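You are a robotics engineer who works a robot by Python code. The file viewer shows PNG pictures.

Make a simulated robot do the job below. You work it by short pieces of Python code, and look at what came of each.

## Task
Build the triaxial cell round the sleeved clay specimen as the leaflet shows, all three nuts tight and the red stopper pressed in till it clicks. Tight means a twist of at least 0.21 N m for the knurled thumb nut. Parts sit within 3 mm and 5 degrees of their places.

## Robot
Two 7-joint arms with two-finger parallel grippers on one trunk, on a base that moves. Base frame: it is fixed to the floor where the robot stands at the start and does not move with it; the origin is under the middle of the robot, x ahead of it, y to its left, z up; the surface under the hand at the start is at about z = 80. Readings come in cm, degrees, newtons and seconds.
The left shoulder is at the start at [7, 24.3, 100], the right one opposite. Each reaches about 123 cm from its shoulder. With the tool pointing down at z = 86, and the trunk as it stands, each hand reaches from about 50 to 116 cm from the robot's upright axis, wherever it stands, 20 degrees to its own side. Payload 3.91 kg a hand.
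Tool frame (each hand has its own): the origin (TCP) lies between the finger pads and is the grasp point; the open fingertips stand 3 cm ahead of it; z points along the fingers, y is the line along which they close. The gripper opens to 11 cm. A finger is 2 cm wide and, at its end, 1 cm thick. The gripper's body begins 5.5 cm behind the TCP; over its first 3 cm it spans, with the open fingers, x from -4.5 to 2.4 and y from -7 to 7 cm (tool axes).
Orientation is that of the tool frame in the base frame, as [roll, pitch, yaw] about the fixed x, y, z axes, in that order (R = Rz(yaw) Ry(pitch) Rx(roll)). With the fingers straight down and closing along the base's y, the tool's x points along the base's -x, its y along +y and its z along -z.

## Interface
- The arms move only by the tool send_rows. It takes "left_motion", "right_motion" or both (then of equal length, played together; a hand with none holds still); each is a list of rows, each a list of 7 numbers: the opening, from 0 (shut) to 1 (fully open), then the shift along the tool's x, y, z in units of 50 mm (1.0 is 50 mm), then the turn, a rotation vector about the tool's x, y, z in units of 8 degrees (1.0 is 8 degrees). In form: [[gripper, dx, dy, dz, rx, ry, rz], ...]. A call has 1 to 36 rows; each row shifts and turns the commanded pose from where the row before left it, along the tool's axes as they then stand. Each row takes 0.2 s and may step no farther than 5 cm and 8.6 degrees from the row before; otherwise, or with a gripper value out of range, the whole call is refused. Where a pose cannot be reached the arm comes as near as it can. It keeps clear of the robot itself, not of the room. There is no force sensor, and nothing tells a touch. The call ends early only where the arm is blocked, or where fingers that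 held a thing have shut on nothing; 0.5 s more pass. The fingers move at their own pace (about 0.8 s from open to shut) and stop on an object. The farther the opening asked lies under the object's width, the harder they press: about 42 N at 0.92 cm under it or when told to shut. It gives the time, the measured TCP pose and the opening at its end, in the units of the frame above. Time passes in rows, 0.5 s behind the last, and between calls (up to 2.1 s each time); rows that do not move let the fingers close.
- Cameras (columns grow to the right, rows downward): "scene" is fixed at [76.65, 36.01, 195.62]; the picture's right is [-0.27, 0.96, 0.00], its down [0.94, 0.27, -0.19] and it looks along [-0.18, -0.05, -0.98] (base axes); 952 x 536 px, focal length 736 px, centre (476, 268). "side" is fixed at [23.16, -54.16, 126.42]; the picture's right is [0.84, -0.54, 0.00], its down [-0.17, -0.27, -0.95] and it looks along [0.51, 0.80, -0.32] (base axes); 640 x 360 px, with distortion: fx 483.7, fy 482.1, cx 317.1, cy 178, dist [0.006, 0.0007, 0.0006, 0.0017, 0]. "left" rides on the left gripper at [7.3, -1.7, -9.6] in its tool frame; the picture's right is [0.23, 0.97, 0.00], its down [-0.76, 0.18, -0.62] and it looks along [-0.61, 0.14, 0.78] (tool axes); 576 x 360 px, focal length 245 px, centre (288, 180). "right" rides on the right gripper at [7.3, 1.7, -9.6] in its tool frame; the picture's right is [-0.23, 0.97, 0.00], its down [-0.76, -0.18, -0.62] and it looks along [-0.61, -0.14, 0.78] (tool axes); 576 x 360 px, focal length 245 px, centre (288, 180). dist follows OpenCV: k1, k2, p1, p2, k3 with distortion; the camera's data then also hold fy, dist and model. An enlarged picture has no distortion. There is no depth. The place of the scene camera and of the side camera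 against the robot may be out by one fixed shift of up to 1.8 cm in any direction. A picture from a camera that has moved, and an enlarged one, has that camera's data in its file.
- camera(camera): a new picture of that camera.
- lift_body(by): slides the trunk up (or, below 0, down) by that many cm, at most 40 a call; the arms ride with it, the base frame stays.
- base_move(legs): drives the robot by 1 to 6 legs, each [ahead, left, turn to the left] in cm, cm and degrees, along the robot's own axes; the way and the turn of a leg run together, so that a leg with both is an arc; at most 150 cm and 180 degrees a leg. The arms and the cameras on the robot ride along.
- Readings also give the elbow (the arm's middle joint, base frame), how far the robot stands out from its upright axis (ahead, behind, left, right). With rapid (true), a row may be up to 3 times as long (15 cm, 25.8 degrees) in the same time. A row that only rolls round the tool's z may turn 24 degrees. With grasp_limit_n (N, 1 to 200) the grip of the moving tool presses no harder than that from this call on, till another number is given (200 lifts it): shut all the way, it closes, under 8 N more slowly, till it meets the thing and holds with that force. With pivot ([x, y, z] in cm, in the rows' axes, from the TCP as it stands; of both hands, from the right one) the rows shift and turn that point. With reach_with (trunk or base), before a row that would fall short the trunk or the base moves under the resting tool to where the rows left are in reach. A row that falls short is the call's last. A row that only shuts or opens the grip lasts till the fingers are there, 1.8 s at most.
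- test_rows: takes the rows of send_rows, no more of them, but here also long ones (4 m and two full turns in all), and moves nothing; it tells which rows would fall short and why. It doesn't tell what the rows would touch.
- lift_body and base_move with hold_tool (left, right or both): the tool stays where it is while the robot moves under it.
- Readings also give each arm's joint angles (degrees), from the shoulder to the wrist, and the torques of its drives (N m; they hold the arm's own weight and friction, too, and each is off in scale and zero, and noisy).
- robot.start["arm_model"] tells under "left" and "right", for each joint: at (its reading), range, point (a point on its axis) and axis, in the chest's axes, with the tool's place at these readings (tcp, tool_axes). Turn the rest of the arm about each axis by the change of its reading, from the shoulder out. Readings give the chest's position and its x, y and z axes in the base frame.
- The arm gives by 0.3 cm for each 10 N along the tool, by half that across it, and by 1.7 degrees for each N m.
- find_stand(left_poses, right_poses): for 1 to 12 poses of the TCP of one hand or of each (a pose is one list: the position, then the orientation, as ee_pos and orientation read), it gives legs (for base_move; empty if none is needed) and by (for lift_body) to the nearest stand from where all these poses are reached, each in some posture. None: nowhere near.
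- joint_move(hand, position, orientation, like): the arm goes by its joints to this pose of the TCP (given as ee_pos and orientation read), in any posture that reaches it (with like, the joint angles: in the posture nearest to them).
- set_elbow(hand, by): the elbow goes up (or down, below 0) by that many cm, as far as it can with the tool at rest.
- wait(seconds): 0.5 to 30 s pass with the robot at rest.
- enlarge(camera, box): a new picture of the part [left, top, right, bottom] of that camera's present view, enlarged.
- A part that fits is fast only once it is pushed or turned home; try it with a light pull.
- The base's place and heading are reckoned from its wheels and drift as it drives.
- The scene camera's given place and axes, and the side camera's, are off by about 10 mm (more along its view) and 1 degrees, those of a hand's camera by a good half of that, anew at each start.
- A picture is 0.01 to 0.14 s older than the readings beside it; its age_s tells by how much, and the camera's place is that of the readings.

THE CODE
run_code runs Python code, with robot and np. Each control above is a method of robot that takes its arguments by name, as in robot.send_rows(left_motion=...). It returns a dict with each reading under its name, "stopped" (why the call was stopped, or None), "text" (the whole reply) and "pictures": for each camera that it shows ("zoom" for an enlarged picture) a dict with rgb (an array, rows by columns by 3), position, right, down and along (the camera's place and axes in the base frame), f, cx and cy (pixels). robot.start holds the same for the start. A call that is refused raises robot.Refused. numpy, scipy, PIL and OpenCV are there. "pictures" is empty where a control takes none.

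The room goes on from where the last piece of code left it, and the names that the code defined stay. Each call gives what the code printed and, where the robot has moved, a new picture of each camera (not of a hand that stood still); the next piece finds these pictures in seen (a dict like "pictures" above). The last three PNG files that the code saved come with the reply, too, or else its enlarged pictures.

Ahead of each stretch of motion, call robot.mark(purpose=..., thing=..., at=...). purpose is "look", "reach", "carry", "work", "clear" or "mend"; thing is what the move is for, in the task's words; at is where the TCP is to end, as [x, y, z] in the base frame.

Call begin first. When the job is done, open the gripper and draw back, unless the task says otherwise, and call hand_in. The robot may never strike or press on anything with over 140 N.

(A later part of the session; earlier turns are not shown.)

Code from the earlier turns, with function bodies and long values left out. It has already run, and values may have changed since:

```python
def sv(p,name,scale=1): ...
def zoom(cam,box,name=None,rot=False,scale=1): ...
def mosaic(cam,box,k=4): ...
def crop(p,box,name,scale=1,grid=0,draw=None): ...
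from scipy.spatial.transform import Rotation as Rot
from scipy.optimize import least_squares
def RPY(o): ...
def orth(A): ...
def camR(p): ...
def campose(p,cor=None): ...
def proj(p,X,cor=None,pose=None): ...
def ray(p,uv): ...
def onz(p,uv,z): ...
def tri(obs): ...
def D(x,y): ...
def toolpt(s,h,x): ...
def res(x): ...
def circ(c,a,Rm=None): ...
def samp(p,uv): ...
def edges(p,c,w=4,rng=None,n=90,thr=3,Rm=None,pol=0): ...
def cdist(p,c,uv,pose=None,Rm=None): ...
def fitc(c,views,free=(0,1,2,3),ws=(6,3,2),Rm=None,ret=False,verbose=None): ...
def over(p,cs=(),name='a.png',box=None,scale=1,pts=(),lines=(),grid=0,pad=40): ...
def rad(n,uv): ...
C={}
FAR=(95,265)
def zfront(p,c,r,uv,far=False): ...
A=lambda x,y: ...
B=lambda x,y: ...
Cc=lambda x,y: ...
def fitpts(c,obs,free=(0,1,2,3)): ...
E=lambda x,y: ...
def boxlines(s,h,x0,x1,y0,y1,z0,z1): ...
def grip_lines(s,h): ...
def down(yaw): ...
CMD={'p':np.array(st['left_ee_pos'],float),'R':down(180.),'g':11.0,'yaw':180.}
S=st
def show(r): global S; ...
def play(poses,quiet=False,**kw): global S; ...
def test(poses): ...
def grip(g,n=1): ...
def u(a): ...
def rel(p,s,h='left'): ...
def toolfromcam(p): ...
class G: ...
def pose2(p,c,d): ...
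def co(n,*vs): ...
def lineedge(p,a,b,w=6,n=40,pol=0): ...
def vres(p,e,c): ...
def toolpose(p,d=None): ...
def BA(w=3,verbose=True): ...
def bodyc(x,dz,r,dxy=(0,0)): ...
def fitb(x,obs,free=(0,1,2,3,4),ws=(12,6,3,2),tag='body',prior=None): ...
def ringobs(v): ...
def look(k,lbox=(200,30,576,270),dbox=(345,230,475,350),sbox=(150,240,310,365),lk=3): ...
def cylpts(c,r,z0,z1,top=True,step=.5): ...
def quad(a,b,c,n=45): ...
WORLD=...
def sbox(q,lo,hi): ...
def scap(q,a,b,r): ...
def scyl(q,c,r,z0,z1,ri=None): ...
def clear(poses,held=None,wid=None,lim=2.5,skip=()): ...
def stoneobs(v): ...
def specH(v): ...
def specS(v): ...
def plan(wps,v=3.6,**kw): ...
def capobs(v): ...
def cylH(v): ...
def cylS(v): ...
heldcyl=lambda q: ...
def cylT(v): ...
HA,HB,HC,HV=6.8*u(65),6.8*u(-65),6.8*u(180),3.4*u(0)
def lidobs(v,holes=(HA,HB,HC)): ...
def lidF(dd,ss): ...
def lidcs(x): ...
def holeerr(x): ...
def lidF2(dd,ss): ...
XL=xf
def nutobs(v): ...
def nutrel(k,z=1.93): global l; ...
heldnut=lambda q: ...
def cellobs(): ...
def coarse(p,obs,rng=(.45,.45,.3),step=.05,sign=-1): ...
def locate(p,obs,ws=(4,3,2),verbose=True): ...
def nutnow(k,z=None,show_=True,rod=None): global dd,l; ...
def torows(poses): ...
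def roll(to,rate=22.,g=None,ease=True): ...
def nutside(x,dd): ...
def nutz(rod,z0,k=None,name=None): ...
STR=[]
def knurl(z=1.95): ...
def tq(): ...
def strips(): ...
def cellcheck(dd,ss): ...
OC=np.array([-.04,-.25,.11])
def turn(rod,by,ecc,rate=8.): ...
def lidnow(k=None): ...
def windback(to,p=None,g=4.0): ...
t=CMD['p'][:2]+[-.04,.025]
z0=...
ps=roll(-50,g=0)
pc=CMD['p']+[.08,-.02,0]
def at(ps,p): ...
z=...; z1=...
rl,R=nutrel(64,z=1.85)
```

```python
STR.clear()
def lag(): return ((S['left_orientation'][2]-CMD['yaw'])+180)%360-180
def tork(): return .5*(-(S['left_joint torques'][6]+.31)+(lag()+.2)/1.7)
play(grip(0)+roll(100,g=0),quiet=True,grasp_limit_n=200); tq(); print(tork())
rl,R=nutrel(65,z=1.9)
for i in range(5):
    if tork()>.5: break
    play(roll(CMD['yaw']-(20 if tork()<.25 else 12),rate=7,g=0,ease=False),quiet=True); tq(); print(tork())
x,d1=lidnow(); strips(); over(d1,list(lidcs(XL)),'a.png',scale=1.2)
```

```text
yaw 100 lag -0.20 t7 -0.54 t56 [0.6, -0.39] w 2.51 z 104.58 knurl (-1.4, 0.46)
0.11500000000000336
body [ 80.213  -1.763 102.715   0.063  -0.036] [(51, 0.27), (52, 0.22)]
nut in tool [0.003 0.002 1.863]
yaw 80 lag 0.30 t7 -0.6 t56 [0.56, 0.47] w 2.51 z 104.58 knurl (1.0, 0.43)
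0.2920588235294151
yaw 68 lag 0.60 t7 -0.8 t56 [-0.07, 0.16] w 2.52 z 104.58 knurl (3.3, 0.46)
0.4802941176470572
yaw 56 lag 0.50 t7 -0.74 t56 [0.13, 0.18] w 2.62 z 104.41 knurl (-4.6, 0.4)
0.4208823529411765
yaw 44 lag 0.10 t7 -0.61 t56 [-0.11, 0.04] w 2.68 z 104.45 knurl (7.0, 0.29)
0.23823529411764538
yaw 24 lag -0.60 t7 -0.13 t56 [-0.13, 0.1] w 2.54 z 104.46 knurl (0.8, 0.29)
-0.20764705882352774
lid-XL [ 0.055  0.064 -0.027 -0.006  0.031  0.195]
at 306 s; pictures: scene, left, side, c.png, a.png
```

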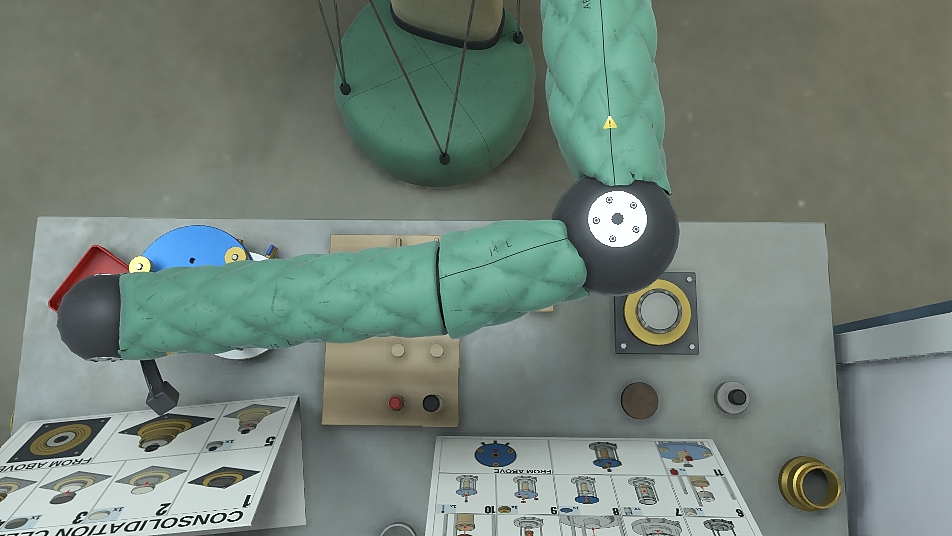

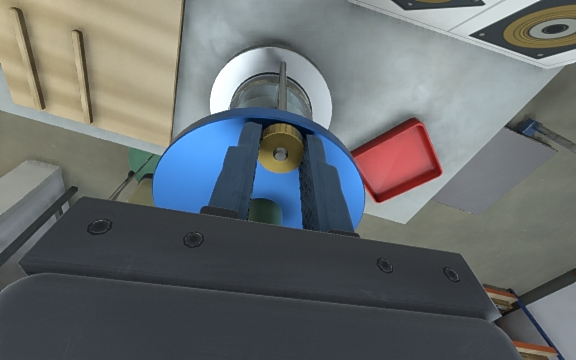

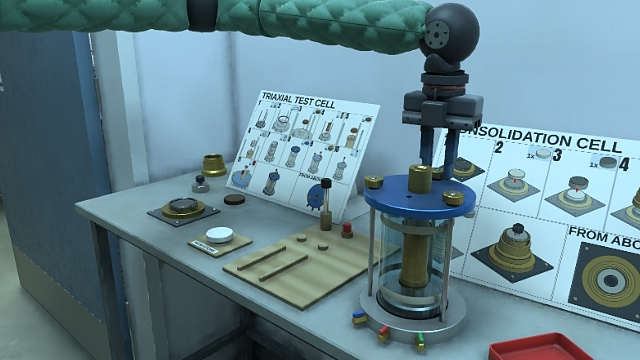

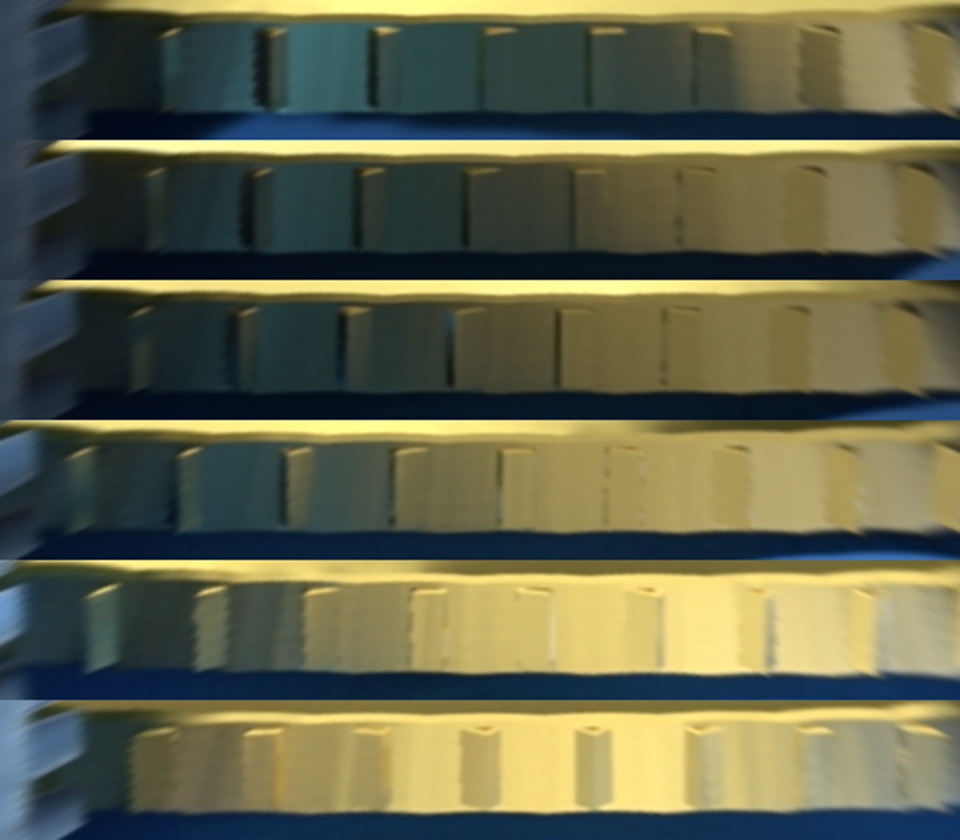

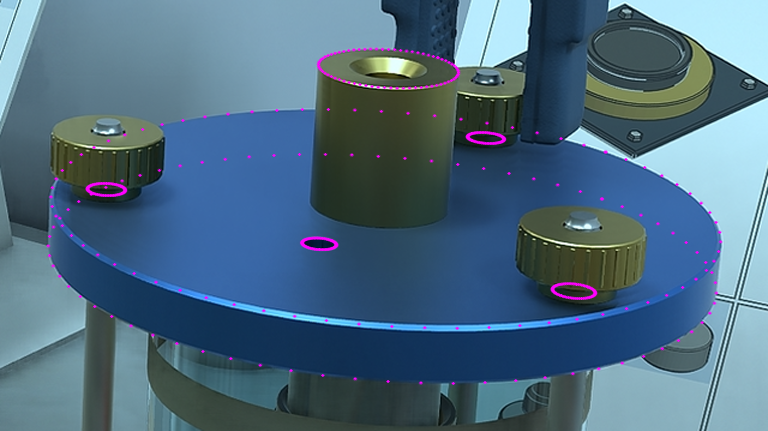

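```python
WORLD['nutC']=cylpts(C['rodC'][:2],1.4,101.05,102.65)
p0=CMD['p'].copy(); rd=C['rodB']; t=rd[:2]-OC[:2]
robot.mark(purpose='clear',thing='third knurled nut',at=[float(p0[0]),float(p0[1]),108.8])
play(grip(4.0),quiet=True)
ps=plan([(p0[0],p0[1],108.9,40,4.2),(t[0],t[1],108.9,84,4.2),(t[0],t[1],106.3,96,4.2,2),(t[0],t[1],104.5,98,4.0,1.0)],blend=[2.2,2.2,.5])
b=clear(ps,lim=3); test(ps)
if min([v[0] for k,v in b.items()]+[9])>.3:
    robot.mark(purpose='reach',thing='first knurled nut',at=[float(rd[0]),float(rd[1]),104.6])
    play(ps)
    rl,R=nutrel(66,z=1.95); print('offset world',R@rl)
    for rod in ('rodA','rodB','rodC'): print(rod,nutz(rod,102.65))
```

```text
15 rows; clearance {'rodC': (1.39, 'tip', 0), 'cyl': (1.85, 'tip', 14), 'lid': (0.45, 'tip', 14), 'nutC': (0.36, 'tip', 0), 'bush': (1.5, 'tip', 7), 'rodB': (1.52, 'tip', 14), 'nutB': (0.52, 'tip', 14)}
15 rows: every row is in reach
t 309.7 stopped None pos [68.9, 0.0, 104.78] ori [-179.8, 0.1, 97.5] w 4.01
   meas-cmd [-0.121 -0.411  0.28 ] [ 0.175  0.333 -0.501] q [91.3, 30.4, -97.7, 110.4, 88.2, -82.8, -2.4] tq [46.64, 1.35, 19.34, 1.99, -0.01, -0.1, -0.4] elbow [55.59, 48.5, 130.86] chest [1.36, -0.16, 130.1] [-0.06, 0.14, 0.1]
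body [ 68.922   0.277 102.643  -0.262   0.204] [(50, 0.38), (60, 0.24)]
nut in tool [ 0.16  -0.113  2.115]
offset world [-0.142  0.138 -2.114]
rodA 102.68116868292962
rodB 102.6731147904819
rodC 102.64222387623765
at 310 s; pictures: scene, left, side, 902_zoom.png, 903_zoom.png, 904_zoom.png
```

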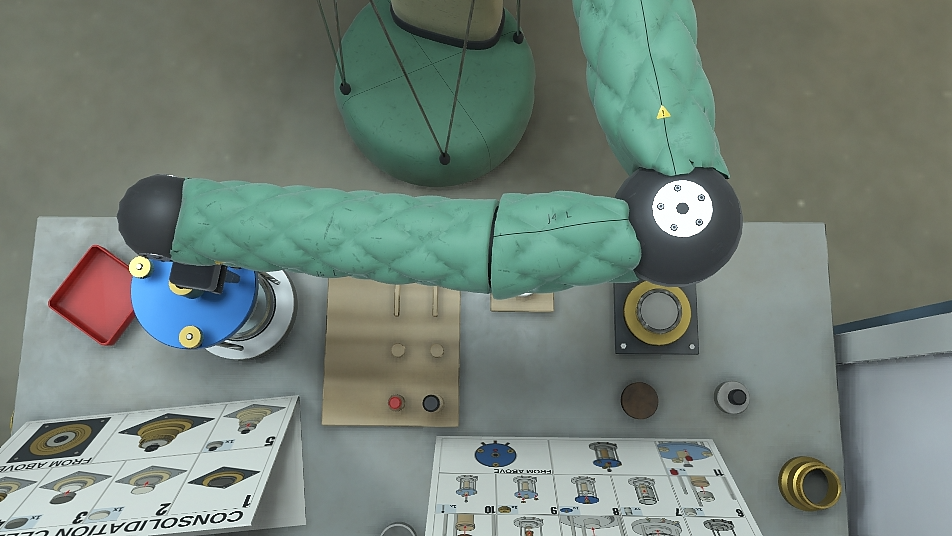

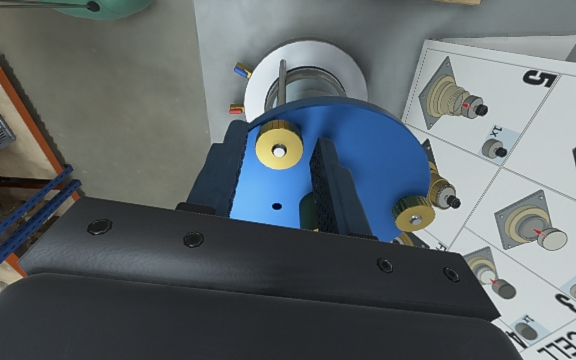

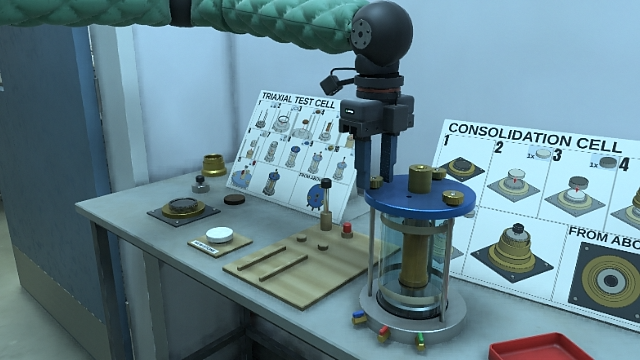

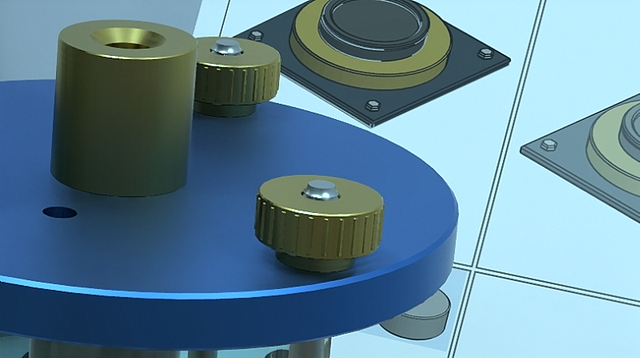

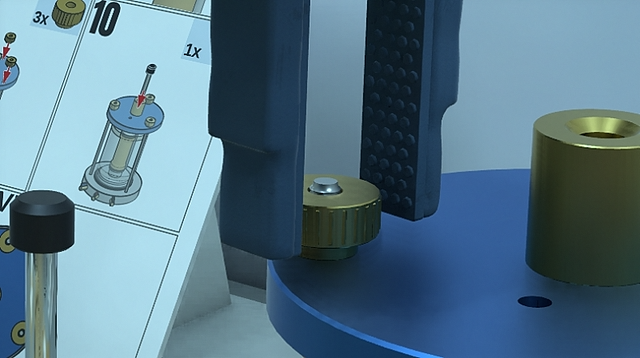

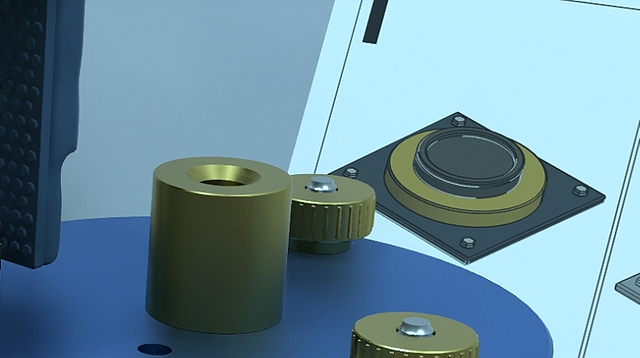

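```python
STR.clear()
pc=CMD['p']+[-.09,.09,-.14]
robot.mark(purpose='work',thing='first knurled nut',at=[68.98,0.16,104.55])
play(at(grip(3.6)+grip(0)+roll(88,rate=5,g=0,ease=False),pc),quiet=True,grasp_limit_n=200); tq(); print(tork())
rl,R=nutrel(67,z=1.9)
for i in range(3):
    if tork()>.45 or S['left_width']>2.6: break
    play(roll(CMD['yaw']-10,rate=5,g=0,ease=False),quiet=True); tq(); print(tork())
x,d1=lidnow(); strips(); over(d1,list(lidcs(XL)),'a.png',scale=1.2)
```

```text
yaw 88 lag 0.90 t7 -0.91 t56 [0.03, -0.31] w 2.53 z 104.71 knurl (6.5, 0.3)
0.6235294117647077
body [ 68.91    0.175 102.711  -0.258  -0.115] [(48, 0.25), (54, 0.24)]
nut in tool [0.038 0.006 2.066]
lid-XL [ 0.05   0.064 -0.027  0.028  0.029  0.256]
at 311 s; pictures: scene, left, side, c.png, a.png
```

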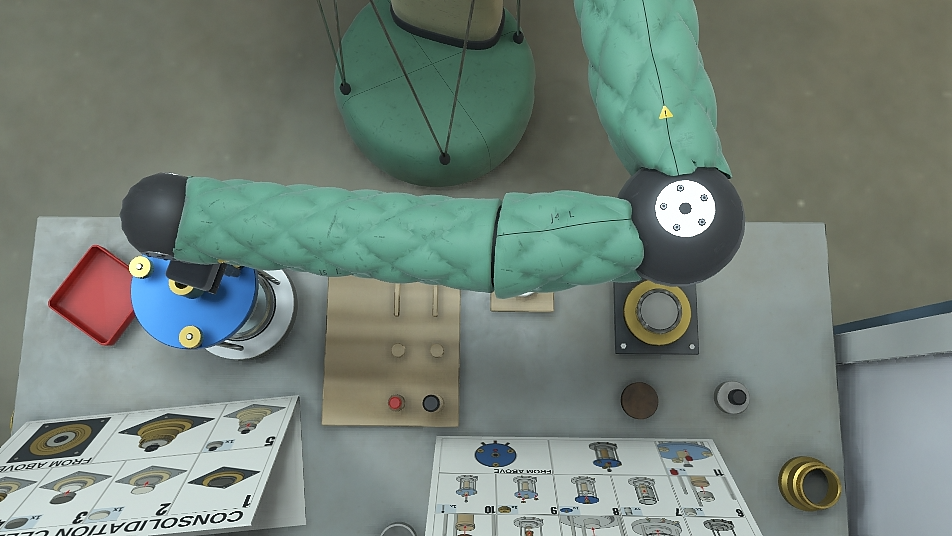

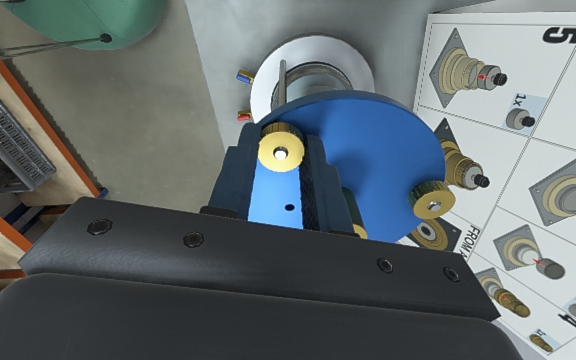

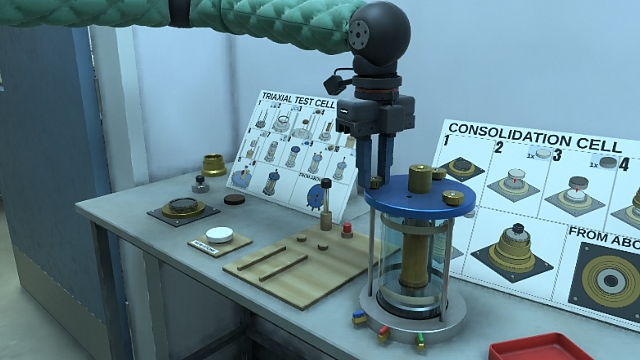

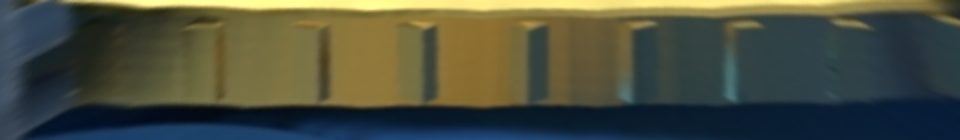

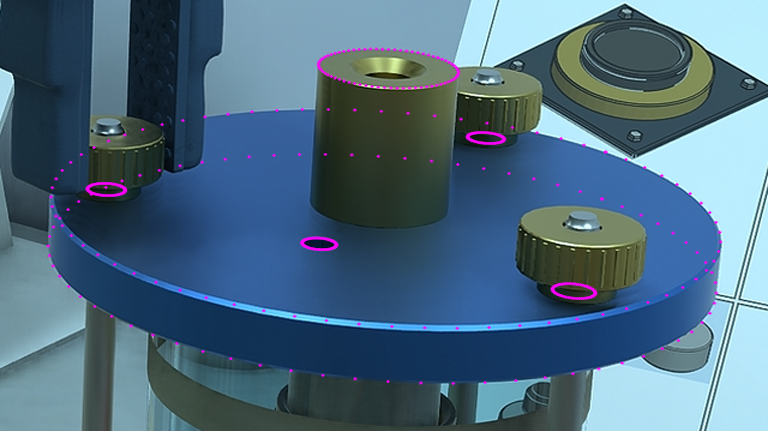

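```python
play(roll(CMD['yaw']-8,rate=4,g=0,ease=False),quiet=True); tq(); print(tork())
strips()
# plan the way to the ram (no motion)
n=C['ram']; OB=np.array([.14,-.28,.22]); p0=CMD['p'].copy(); tgt=np.r_[n[:2]-OB[:2],96.2]
for yw in (140,160,180,195):
    ps=plan([(p0[0],p0[1],107.8,86,4.2),(tgt[0],tgt[1]-1,105,yw-6,4.2),(tgt[0],tgt[1],99,yw,4.2),(*tgt,yw,4.2,1.6),(tgt[0],tgt[1],92.2,yw,4.2)],blend=[1.8,5,1,1])
    print(yw); clear(ps,lim=6,wid=4.2,skip=('rodB','nutB','lid','cyl','cap','spec'))
```

```text
yaw 80 lag 0.50 t7 -0.74 t56 [0.58, 0.04] w 2.62 z 104.72 knurl (-0.5, 0.27)
0.4208823529411765
140
17 rows; clearance {'bush': (1.91, 'finger', 0), 'ram': (0.79, 'finger', 15), 'ramh': (4.46, 'tip', 16)}
160
18 rows; clearance {'bush': (1.91, 'finger', 0), 'ram': (0.7, 'finger', 16), 'ramh': (4.45, 'tip', 17), 'stop': (5.94, 'tip', 17)}
180
20 rows; clearance {'bush': (1.91, 'finger', 0), 'ram': (0.62, 'finger', 19), 'ramh': (4.44, 'tip', 19), 'stop': (5.81, 'tip', 19)}
195
22 rows; clearance {'bush': (1.91, 'finger', 0), 'ram': (0.59, 'finger', 21), 'ramh': (4.44, 'tip', 21), 'stop': (5.87, 'tip', 21)}
at 312 s; pictures: scene, left, side, c.png
```

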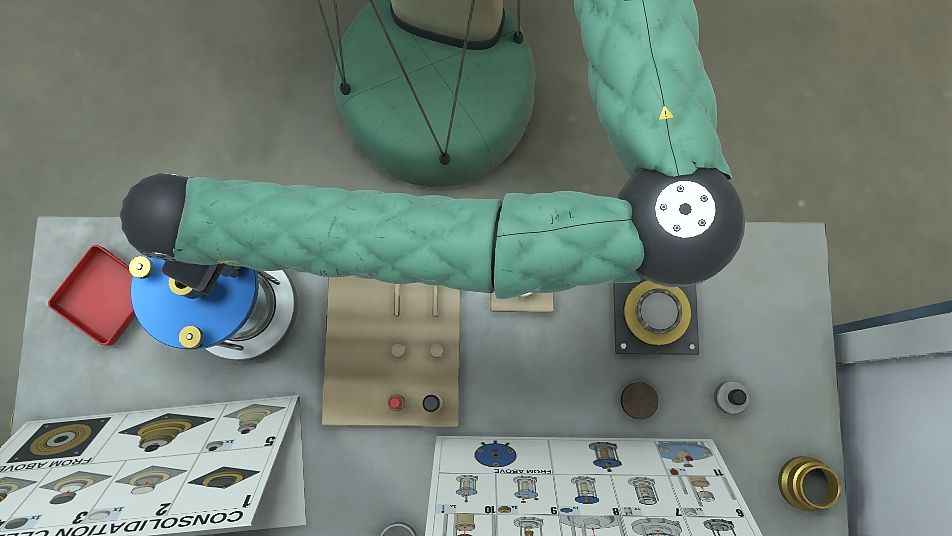

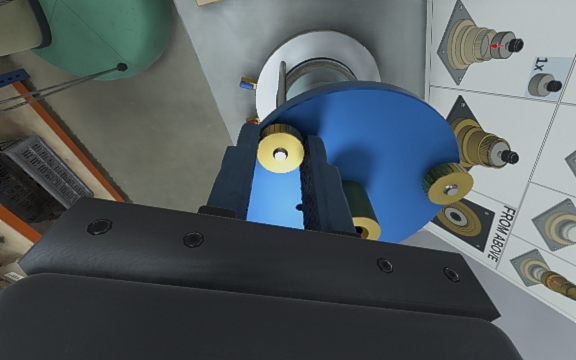

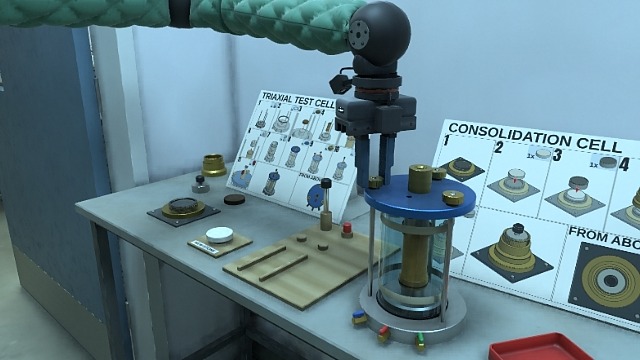

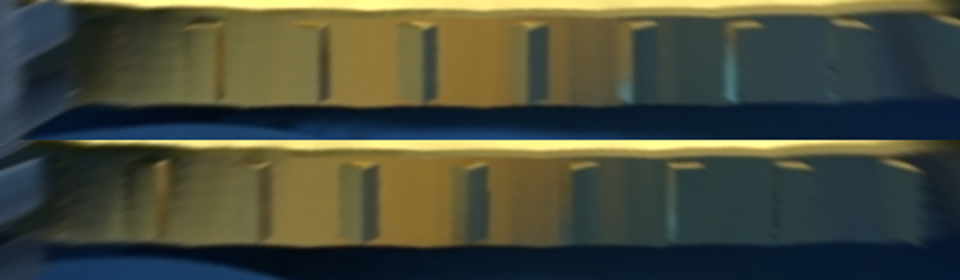

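```python
robot.mark(purpose='clear',thing='first knurled nut',at=[float(p0[0]),float(p0[1]),107.8])
play(grip(4.0),quiet=True)
yw=160
ps=plan([(p0[0],p0[1],107.8,86,4.2),(tgt[0]-.3,tgt[1]-1,105,yw-6,4.2),(tgt[0],tgt[1],99,yw,4.2),(*tgt,yw,4.2,1.4)],blend=[1.8,5,1])
b=clear(ps,lim=8); test(ps)
if min([v[0] for k,v in b.items()]+[9])>.3:
    robot.mark(purpose='reach',thing='ram',at=[float(n[0]),float(n[1]),93.1])
    play(ps)
    l,dd,_=look(68,lbox=(100,0,476,240),dbox=(295,160,365,245),sbox=None)
    P,R=locate(l,[(C['ram'],None,0),(C['stop'],None,0)])
    over(l,[C['ram'],C['ramo'],C['stop']],'a.png',box=[0,0,1128,720]); print(R.T@(n[:3]-P))
    over(dd,[C['ram'],np.r_[n[:2],90.85,1.2],np.r_[n[:2],84.8,.6]],'b.png',scale=2.5)
```

```text
16 rows; clearance {'rodB': (1.53, 'tip', 0), 'rodC': (7.73, 'finger', 0), 'spec': (6.32, 'tip', 0), 'cap': (4.41, 'tip', 0), 'cyl': (2.02, 'tip', 0), 'lid': (0.63, 'tip', 0), 'bush': (1.95, 'finger', 0), 'nutB': (0.55, 'tip', 0), 'nutC': (6.78, 'finger', 0), 'ram': (0.93, 'tip', 15)}
16 rows: every row is in reach
t 317.0 stopped None pos [79.72, 29.22, 96.35] ori [-179.6, 0.4, 159.6] w 4.03
   meas-cmd [ 0.166 -0.307  0.15 ] [-0.213 -0.088 -0.401] q [87.0, 50.8, -100.4, 99.7, 85.5, -77.0, 29.2] tq [42.55, 2.75, 19.35, 1.1, 0.01, -0.25, -0.29] elbow [43.79, 63.74, 127.21] chest [1.43, 0.08, 129.67] [-0.06, 0.14, 0.1]
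d [ 0.062  0.017 -0.006 -0.02  -0.009  0.001] [(48, 0.19), (37, 0.18)] 
 tool [79.754 29.175 96.454] [-179.749    0.368  159.605] tool-cmd [ 0.2   -0.352  0.254] [-0.062 -0.11  -0.396]
[0.106 0.063 3.833]
at 317 s; pictures: scene, left, side, a.png, b.png
```

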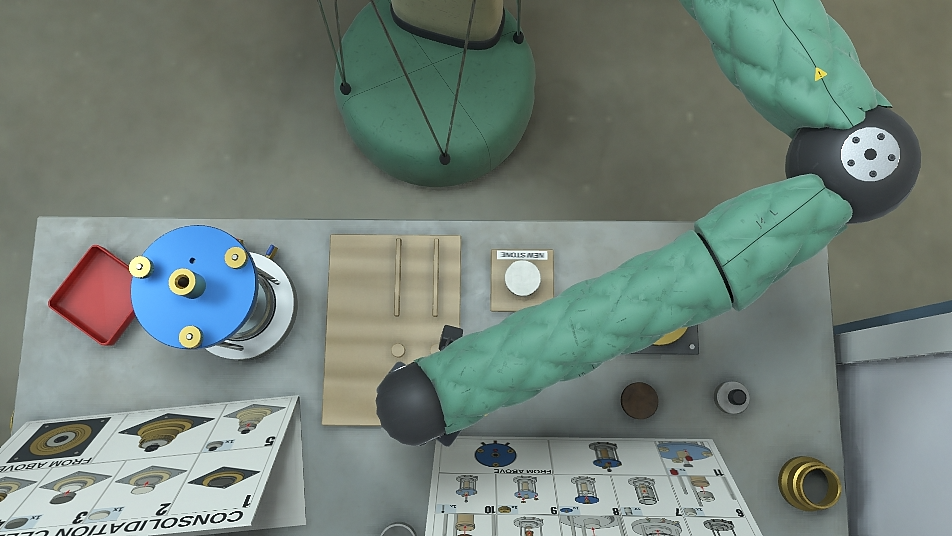

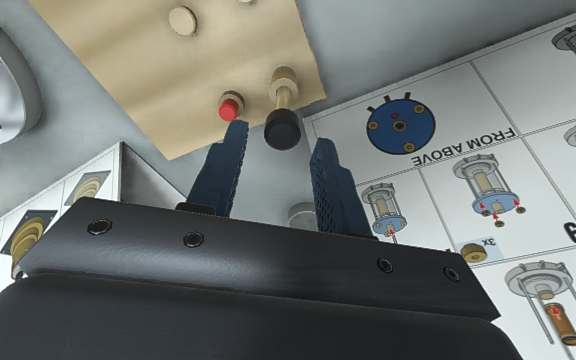

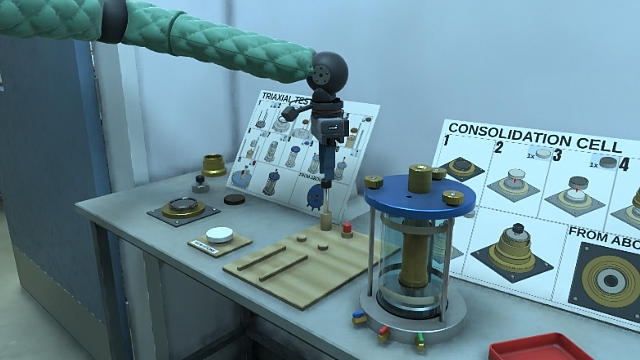

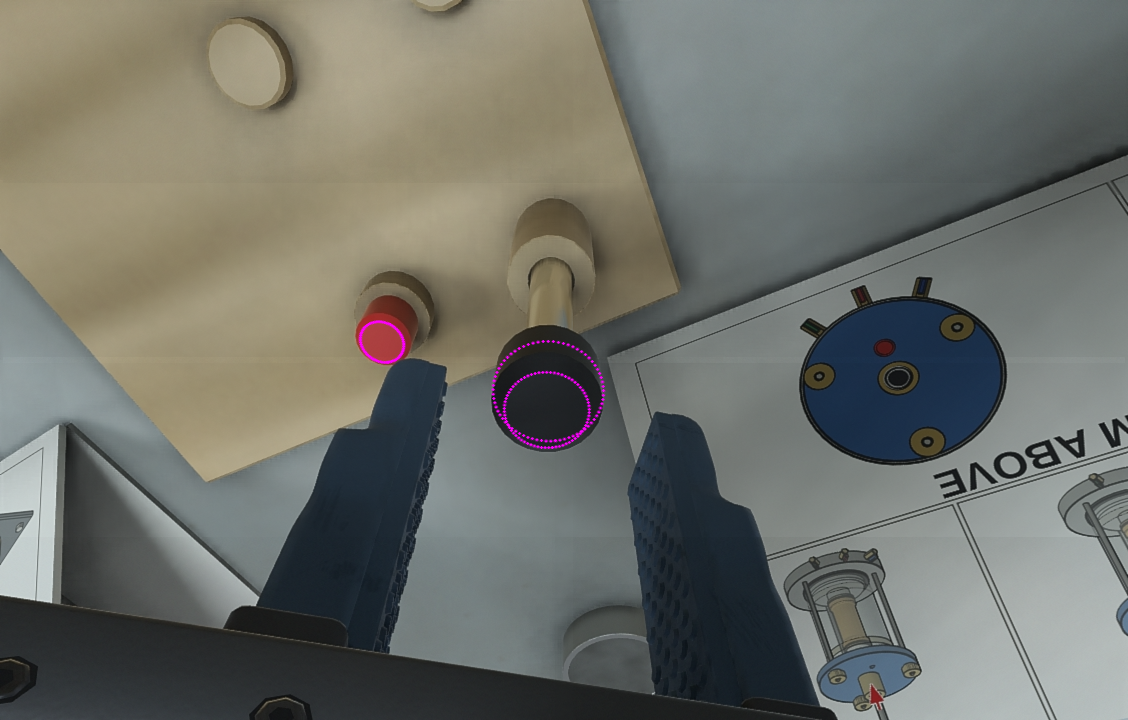

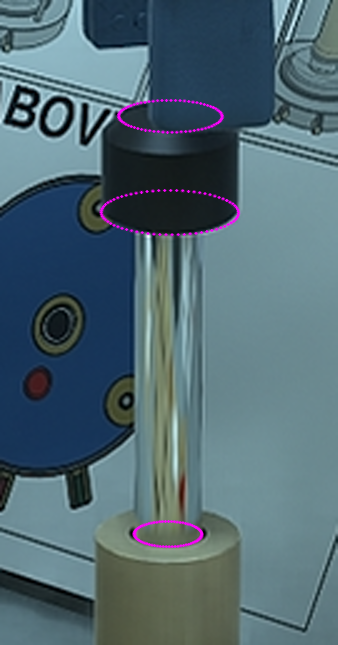

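```python
OB=np.array([.17,-.33,.25]); tgt=np.r_[n[:2],93.0]-OB
ps=plan([(*tgt,160,3.6,1.2,(-.05,0,0))]); clear(ps)
play(ps+[(ps[-1][0],ps[-1][1],0,160.)],grasp_limit_n=20)
l,dd,_=look(69,lbox=(185,30,377,230),dbox=(295,160,365,245),sbox=None)
P,R=locate(l,[(C['ram'],None,0),(C['stop'],None,0)]); print(R.T@(n[:3]-P))
over(l,[C['ram'],C['stop']],'a.png',box=[0,0,576,600],scale=1.5)
over(dd,[C['ram'],np.r_[n[:2],90.85,1.2],np.r_[n[:2],84.8,.6]],'b.png',scale=2.5)
```

```text
4 rows; clearance {'ram': (0.37, 'finger', 3)}
t 320.1 stopped None pos [79.62, 29.25, 92.99] ori [-179.9, 0.0, 159.6] w 2.32
   meas-cmd [ 0.096 -0.327  0.24 ] [-0.044  0.034 -0.4  ] q [85.0, 50.1, -101.7, 98.4, 84.1, -74.8, 29.1] tq [43.86, 2.65, 19.7, 2.74, 0.05, -0.36, -0.3] elbow [44.11, 63.33, 126.09] chest [1.43, 0.19, 129.92] [-0.06, 0.14, 0.1]
d [ 0.064 -0.013 -0.022 -0.082 -0.008 -0.005] [(40, 0.17), (52, 0.95)] 
 tool [79.686 29.245 92.974] [-179.72    -0.046  159.456] tool-cmd [ 0.162 -0.332  0.224] [-0.197  0.14  -0.544]
[-0.007  0.006  0.354]
at 320 s; pictures: scene, left, side, a.png, b.png
```

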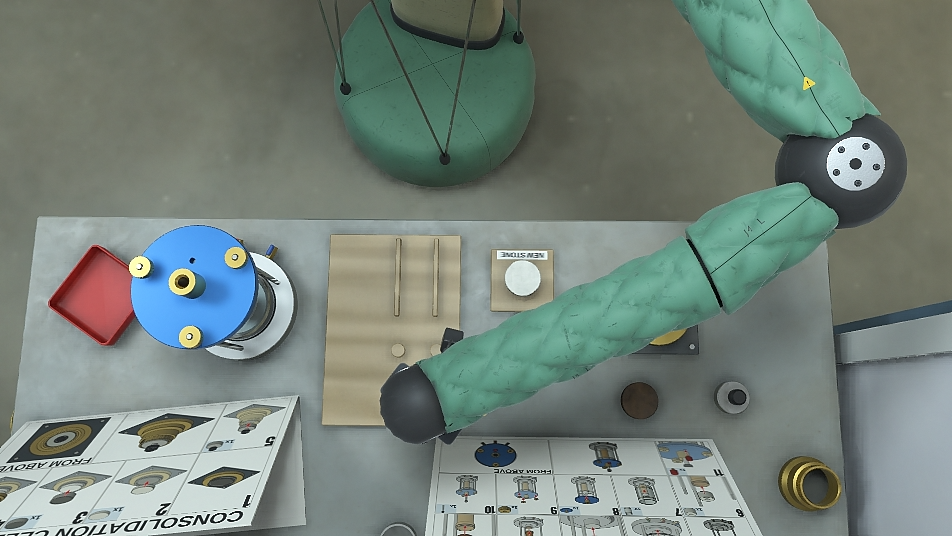

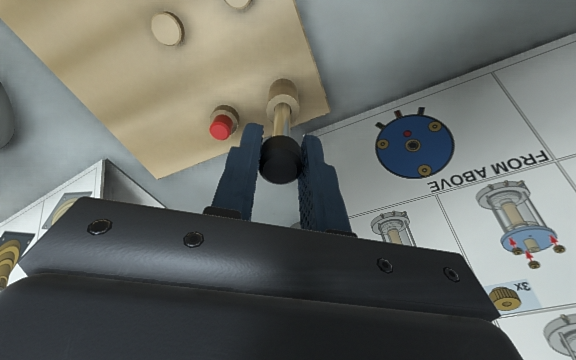

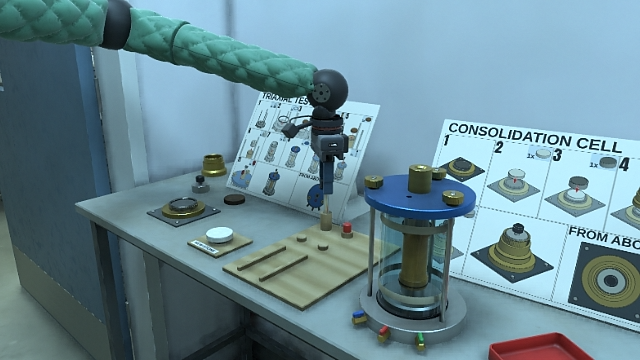

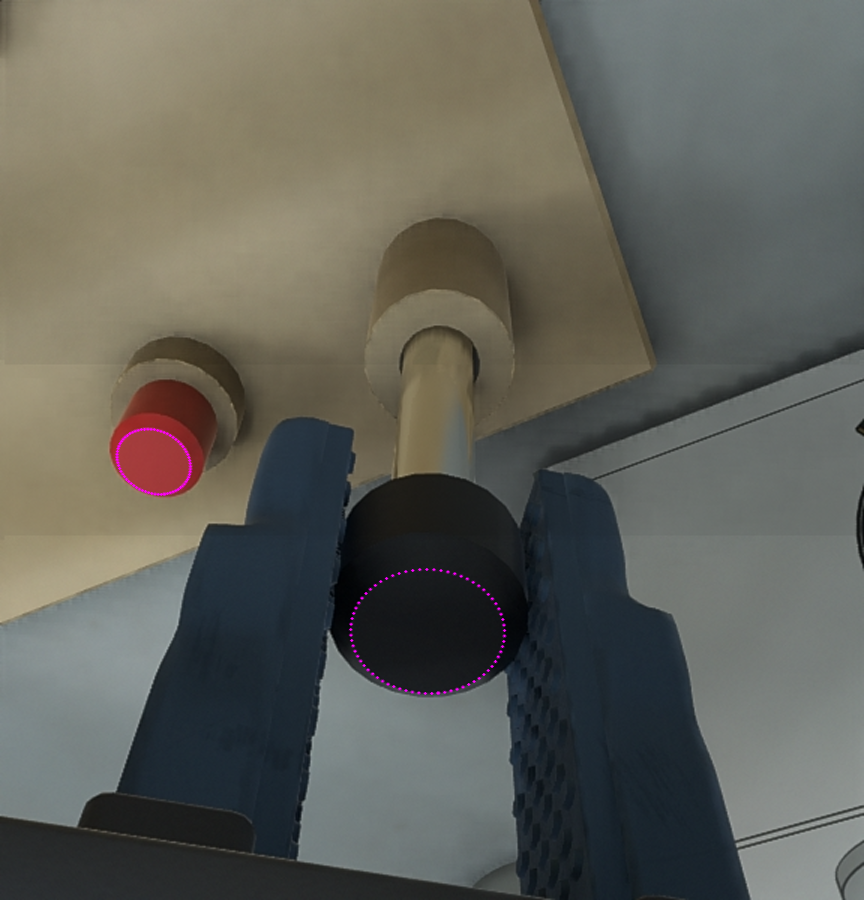

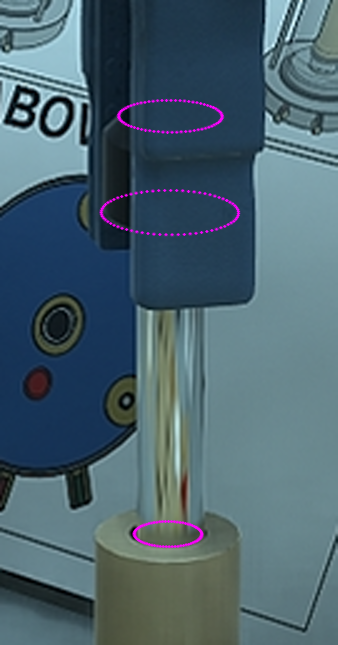

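```python
WORLD.pop('ram',None)
print(WORLD['rhand'].min(0),WORLD['rhand'].max(0),S['right_ee_pos'])
heldram=lambda q:np.minimum(scyl(q,(0,0),.6,2,13.1),scyl(q,(0,0),1.2,.35,2.15))
p0=CMD['p'].copy(); BU=np.array([73.99,-4.435]); t=BU-np.array([0.02,-.3]); TL=(-.28,-.15,0)
ps=plan([(p0[0],p0[1],98.5,160,0,1.3),(p0[0],p0[1],102,160,0),(p0[0]-1.5,p0[1]-9,119,160,0,None,TL),(t[0],t[1]+1,119,160,0,3),(t[0],t[1],118.2,160,0,.8)],blend=[1,2,8,1],acc=.7)
b=clear(ps,held=heldram,wid=2.4,lim=8); test(ps)
```

```text
[ 67.315 -24.299 139.   ] [ 83.2   -11.123 165.   ] [77.68, -18.88, 142.31]
22 rows; clearance {'ramh': (-0.46, 'held', 3), 'stop': (4.88, 'held', 3), 'stoph': (4.42, 'held', 0), 'post2': (6.26, 'held', 1), 'leaf1': (4.44, 'held', 0), 'lid': (4.05, 'held', 21), 'cyl': (6.24, 'held', 18), 'nutB': (4.81, 'held', 19), 'nutC': (5.12, 'held', 19), 'rodB': (5.44, 'held', 19), 'bush': (0.45, 'held', 21), 'rodC': (5.8, 'held', 19), 'rhand': (3.07, 'ball', 21), 'nutA': (5.63, 'held', 21), 'cap': (7.25, 'held', 21), 'rodA': (6.45, 'held', 21)}
22 rows: every row is in reach
at 320 s; pictures: scene, side
```

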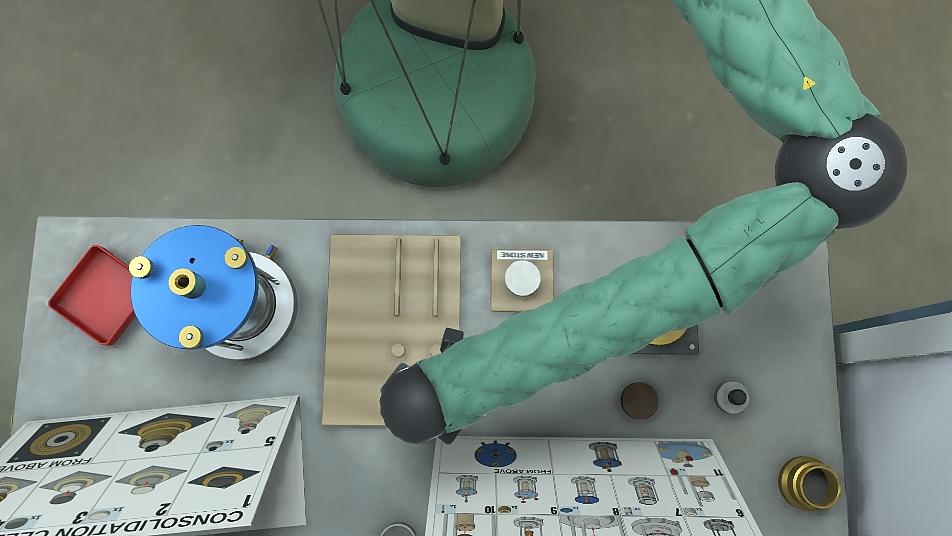

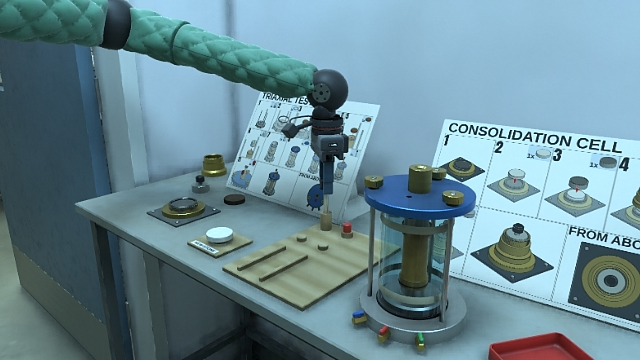

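```python
robot.mark(purpose='carry',thing='ram',at=[73.99,-4.44,110.0])
play(ps)
l,dd,_=look(70,lbox=(185,20,377,220),dbox=(360,80,480,220),sbox=None,lk=5)
P,R=locate(l,[(bodyc(XL,3.6,1.691)[0],(-110,110),0),(bodyc(XL,0,.408,HV)[0],None,1)]+[(np.r_[C[k][:2],102.66,1.373],FAR,0) for k in ('rodA','rodB')])
cs=[np.r_[P+R@[0,0,zz],rr] for zz,rr in ((.354,.9),(12.15,.6),(8,.6))]
over(l,cs+[o[0] for o in cellobs()]+[np.r_[C[k][:2],102.66,1.373] for k in ('rodA','rodB')],'a.png',box=[0,0,960,1000])
over(dd,cs+[o[0] for o in cellobs()[:2]],'b.png',scale=1.8)
```

```text
t 325.6 stopped None pos [73.81, -4.34, 118.57] ori [-179.6, 0.0, 159.7] w 2.32
   meas-cmd [-0.16  -0.205  0.37 ] [-0.095  0.287 -0.301] q [99.5, 24.8, -92.9, 101.4, 98.2, -88.9, 56.0] tq [49.23, 1.7, 20.36, -1.3, 0.06, -0.15, -0.36] elbow [57.2, 43.6, 138.28] chest [1.33, -0.28, 130.01] [-0.06, 0.14, 0.1]
d [-0.089  0.005 -0.042  0.046  0.024 -0.047] [(53, 1.28), (60, 0.28), (60, 0.27), (37, 0.27)] 
 tool [ 73.902  -4.428 118.468] [-179.6      0.169  159.53 ] tool-cmd [-0.068 -0.293  0.268] [-0.153  0.129 -0.471]
at 326 s; pictures: scene, left, side, a.png, b.png
```

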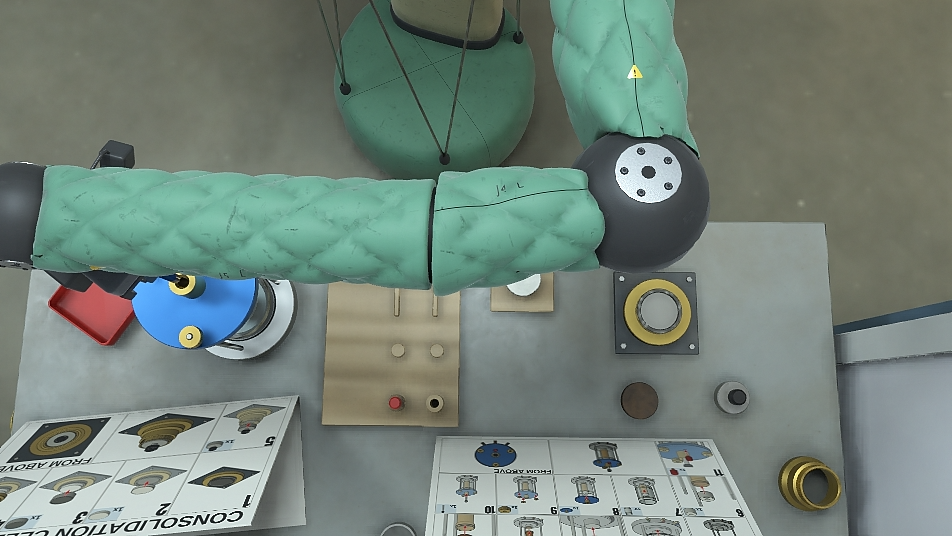

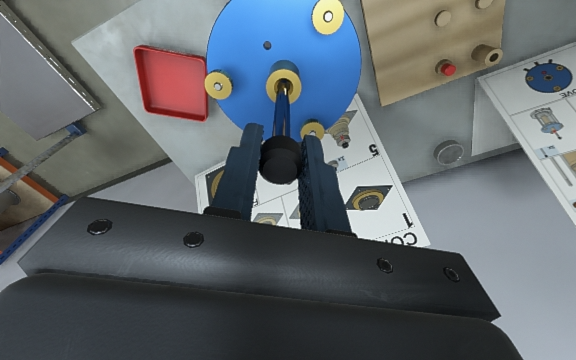

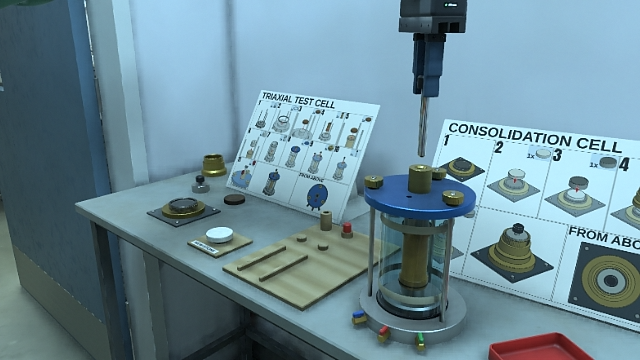

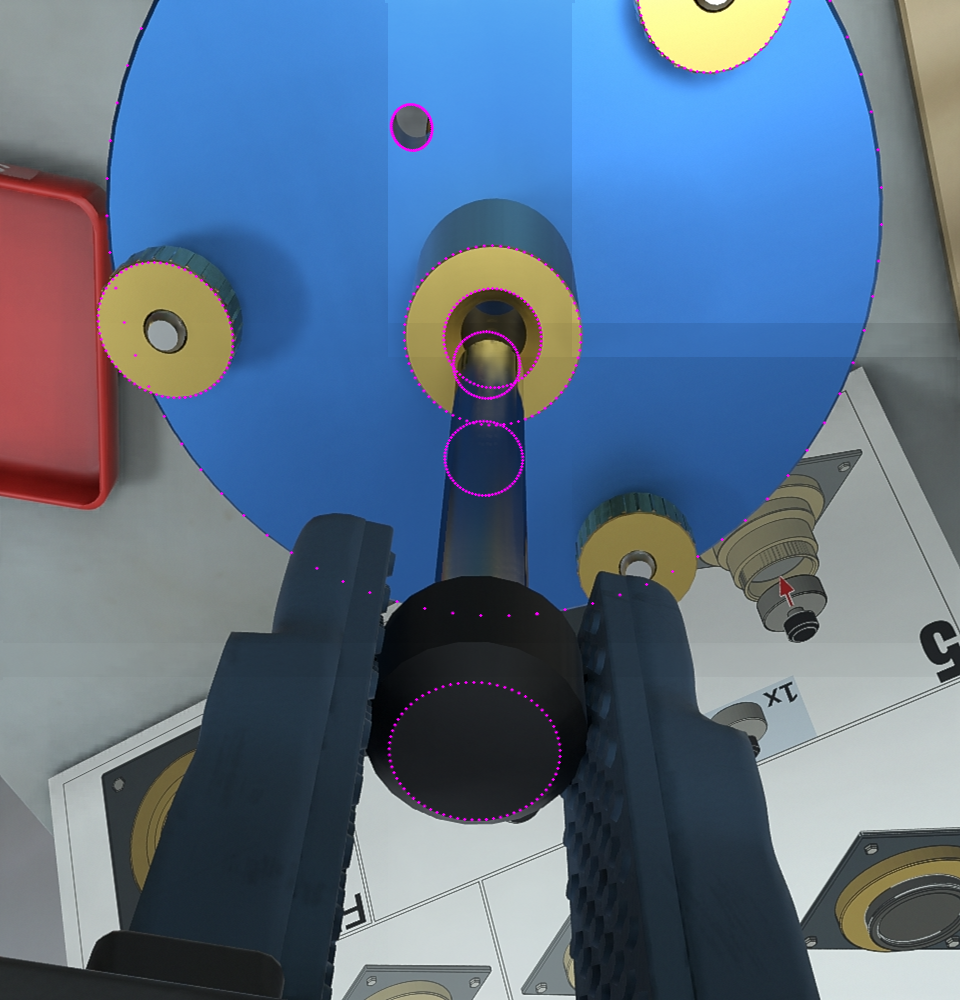

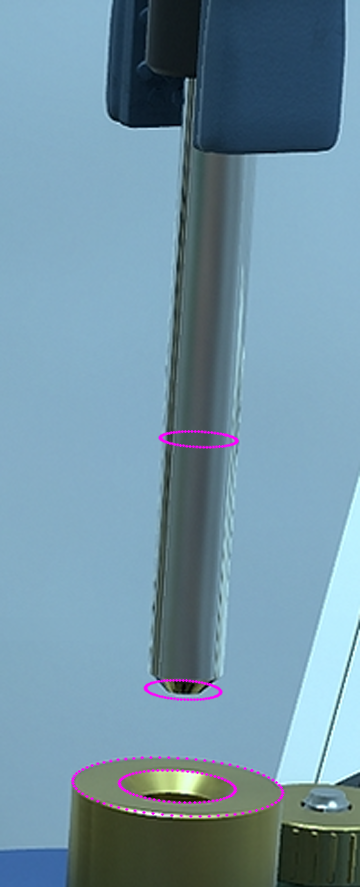

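```python
def shaft_pts(p,x,zs,r=.6):
    Pc,_=campose(p); out=[]
    ax=Rot.from_rotvec(np.radians([x[3],x[4],0])).apply([0,0,1])
    for s in (-1,1):
        c=x[:3]+np.outer(zs,ax); v=Pc-c; v-=np.outer(v@ax,ax); d=np.linalg.norm(v,axis=1,keepdims=True); v/=d; w=np.cross(ax,v)
        out.append(proj(p,c+r*(v*r/d+s*w*np.sqrt(1-(r/d)**2))))
    return out
def fitshaft(x,obs,ws=(6,3),r=.6):
    x=np.array(x,float)
    for w in ws:
        E=[]
        for p,zs in obs:
            for uv in shaft_pts(p,x,zs,r):
                t=uv[-1]-uv[0]; t/=np.linalg.norm(t); nn=np.array([t[1],-t[0]]); s=np.arange(-w,w+.01,.25); q=uv[:,None]+s[None,:,None]*nn
                g=np.linalg.norm(samp(p,q+.5*nn)-samp(p,q-.5*nn),axis=-1); E.append((q[np.arange(len(uv)),g.argmax(1)],nn))
        def f(v):
            xx=np.r_[v[:2],x[2],v[2:4]]; U=[uv for p,zs in obs for uv in shaft_pts(p,xx,zs,v[4])]
            return np.concatenate([(e-uv)@nn for (e,nn),uv in zip(E,U)])
        v=least_squares(f,np.r_[x[:2],x[3:5],r],loss='cauchy',f_scale=.6).x; x=np.r_[v[:2],x[2],v[2:4]]; r=v[4]
    print('shaft',x,r,np.median(np.abs(f(v)).reshape(len(E),-1),1)); return x
tip=P+R@[0,0,12.15]
xs=fitshaft(np.r_[tip,-.2,0],[(l,np.linspace(1.5,7.5,40)),(dd,np.linspace(.5,8,40))])
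xb=fitb(np.r_[XL[:2],104.65,0,0],[(l,0,1.691,(-110,110),0),(l,0,.935,(-90,90),0),(dd,0,1.691,None,0),(dd,0,.935,None,0)],free=(0,1,2),ws=(4,2),tag='bush')
ax=Rot.from_rotvec(np.radians([xs[3],xs[4],0])).apply([0,0,1]); top=xs[:3]+11.8*ax
print('tip-bush',xs[:3]-xb[:3],'top-bush',top-xb[:3],'in tool',R.T@(xs[:3]-P),R.T@(top-P))
```

```text
shaft [ 74.003  -4.479 106.318  -0.252  -0.46 ] 0.6002528855433374 [0.161 0.255 2.203 0.401]
bush [ 74.013  -4.431 104.636   0.      0.   ] [(60, 0.6), (60, 0.31), (55, 0.28), (60, 0.25)]
tip-bush [-0.011 -0.049  1.682] top-bush [-0.105  0.003 13.482] in tool [-0.077  0.072 12.15 ] [-0.004  0.006  0.35 ]
at 326 s; pictures: none, as the robot has not moved
```

```python
t=CMD['p'][:2]+[.07,0]; TL=(-.10,.22,0)
play(plan([(t[0],t[1],116.9,160,0,.5,TL),(t[0],t[1],115.6,160,0,.35)],blend=.2,v0=.25,vend=.25))
if S['left_ee_pos'][2]-CMD['p'][2]<.55:
    play(plan([(t[0],t[1],113.5,160,0,.6)],v0=.3,vend=.3))
    if S['left_ee_pos'][2]-CMD['p'][2]<.55:
        play(plan([(t[0],t[1],110.2,160,0,.9)],v0=.4,vend=.2))
def ramnow(k):
    global l,dd
    l,dd,_=look(k,lbox=(140,0,428,220),dbox=(360,120,480,260),sbox=None,lk=4)
    P,R=locate(l,[(bodyc(XL,3.6,1.691)[0],(-60,60),0),(bodyc(XL,0,.408,HV)[0],None,1)]+[(np.r_[C[k][:2],102.66,1.373],FAR,0) for k in ('rodA','rodB')])
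    x=fitb(np.r_[P+R@[0,0,.354],0,0],[(l,0,.9,None,0),(l,-1.8,1.2,(-60,60),0)],free=(0,1,2),ws=(6,3,2),prior=[.2,.2,.2,1,1],tag='knob'); print('in tool',R.T@(x[:3]-P))
    cs=[bodyc(x,0,.9),bodyc(x,-1.8,1.2),bodyc(x,-11.8,.3)]
    over(l,cs+[o[0] for o in cellobs()],'a.png',box=[0,0,1152,880]); over(dd,cs+[o[0] for o in cellobs()[:2]],'b.png',scale=1.5,pad=150)
    return x,P,R
xk,P,R=ramnow(71)
```

```text
t 327.5 stopped None pos [73.8, -4.46, 115.9] ori [179.9, -0.2, 159.7] w 2.32
   meas-cmd [-0.24  -0.325  0.3  ] [ 0.262 -0.067 -0.301] q [98.0, 24.6, -93.7, 101.5, 96.7, -88.1, 56.2] tq [49.25, 0.83, 20.18, -1.28, 0.0, -0.27, -0.23] elbow [57.52, 43.43, 136.72] chest [1.33, -0.25, 130.01] [-0.06, 0.14, 0.1]
t 328.7 stopped None pos [73.76, -4.49, 113.74] ori [179.9, 0.0, 159.6] w 2.32
   meas-cmd [-0.28  -0.355  0.24 ] [ 0.193 -0.255 -0.4  ] q [97.0, 24.6, -94.8, 101.8, 95.3, -86.9, 56.4] tq [49.6, -0.48, 20.89, -0.13, 0.31, -0.23, -0.36] elbow [57.52, 43.39, 135.77] chest [1.33, -0.27, 129.99] [-0.06, 0.14, 0.1]
t 330.1 stopped None pos [73.84, -4.48, 110.48] ori [179.8, -0.5, 159.6] w 2.32
   meas-cmd [-0.2   -0.345  0.28 ] [ 0.46   0.18  -0.402] q [94.8, 24.5, -96.1, 101.8, 93.0, -85.2, 56.6] tq [49.58, 0.42, 20.62, -0.44, 0.37, 0.1, -0.26] elbow [57.59, 43.62, 134.44] chest [1.52, -0.2, 130.32] [-0.06, 0.14, 0.1]
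d [ 0.163  0.022 -0.044  0.034  0.001  0.048] [(42, 1.62), (54, 0.55), (60, 0.3), (60, 0.28)] 
 tool [ 73.936  -4.502 110.423] [179.859  -0.212 159.545] tool-cmd [-0.104 -0.367  0.223] [ 0.305 -0.071 -0.456]
knob [ 74.085  -4.511 109.911   0.      0.   ] [(40, 0.34), (60, 0.24)]
in tool [-0.145  0.043  0.512]
at 330 s; pictures: scene, left, side, a.png, b.png
```

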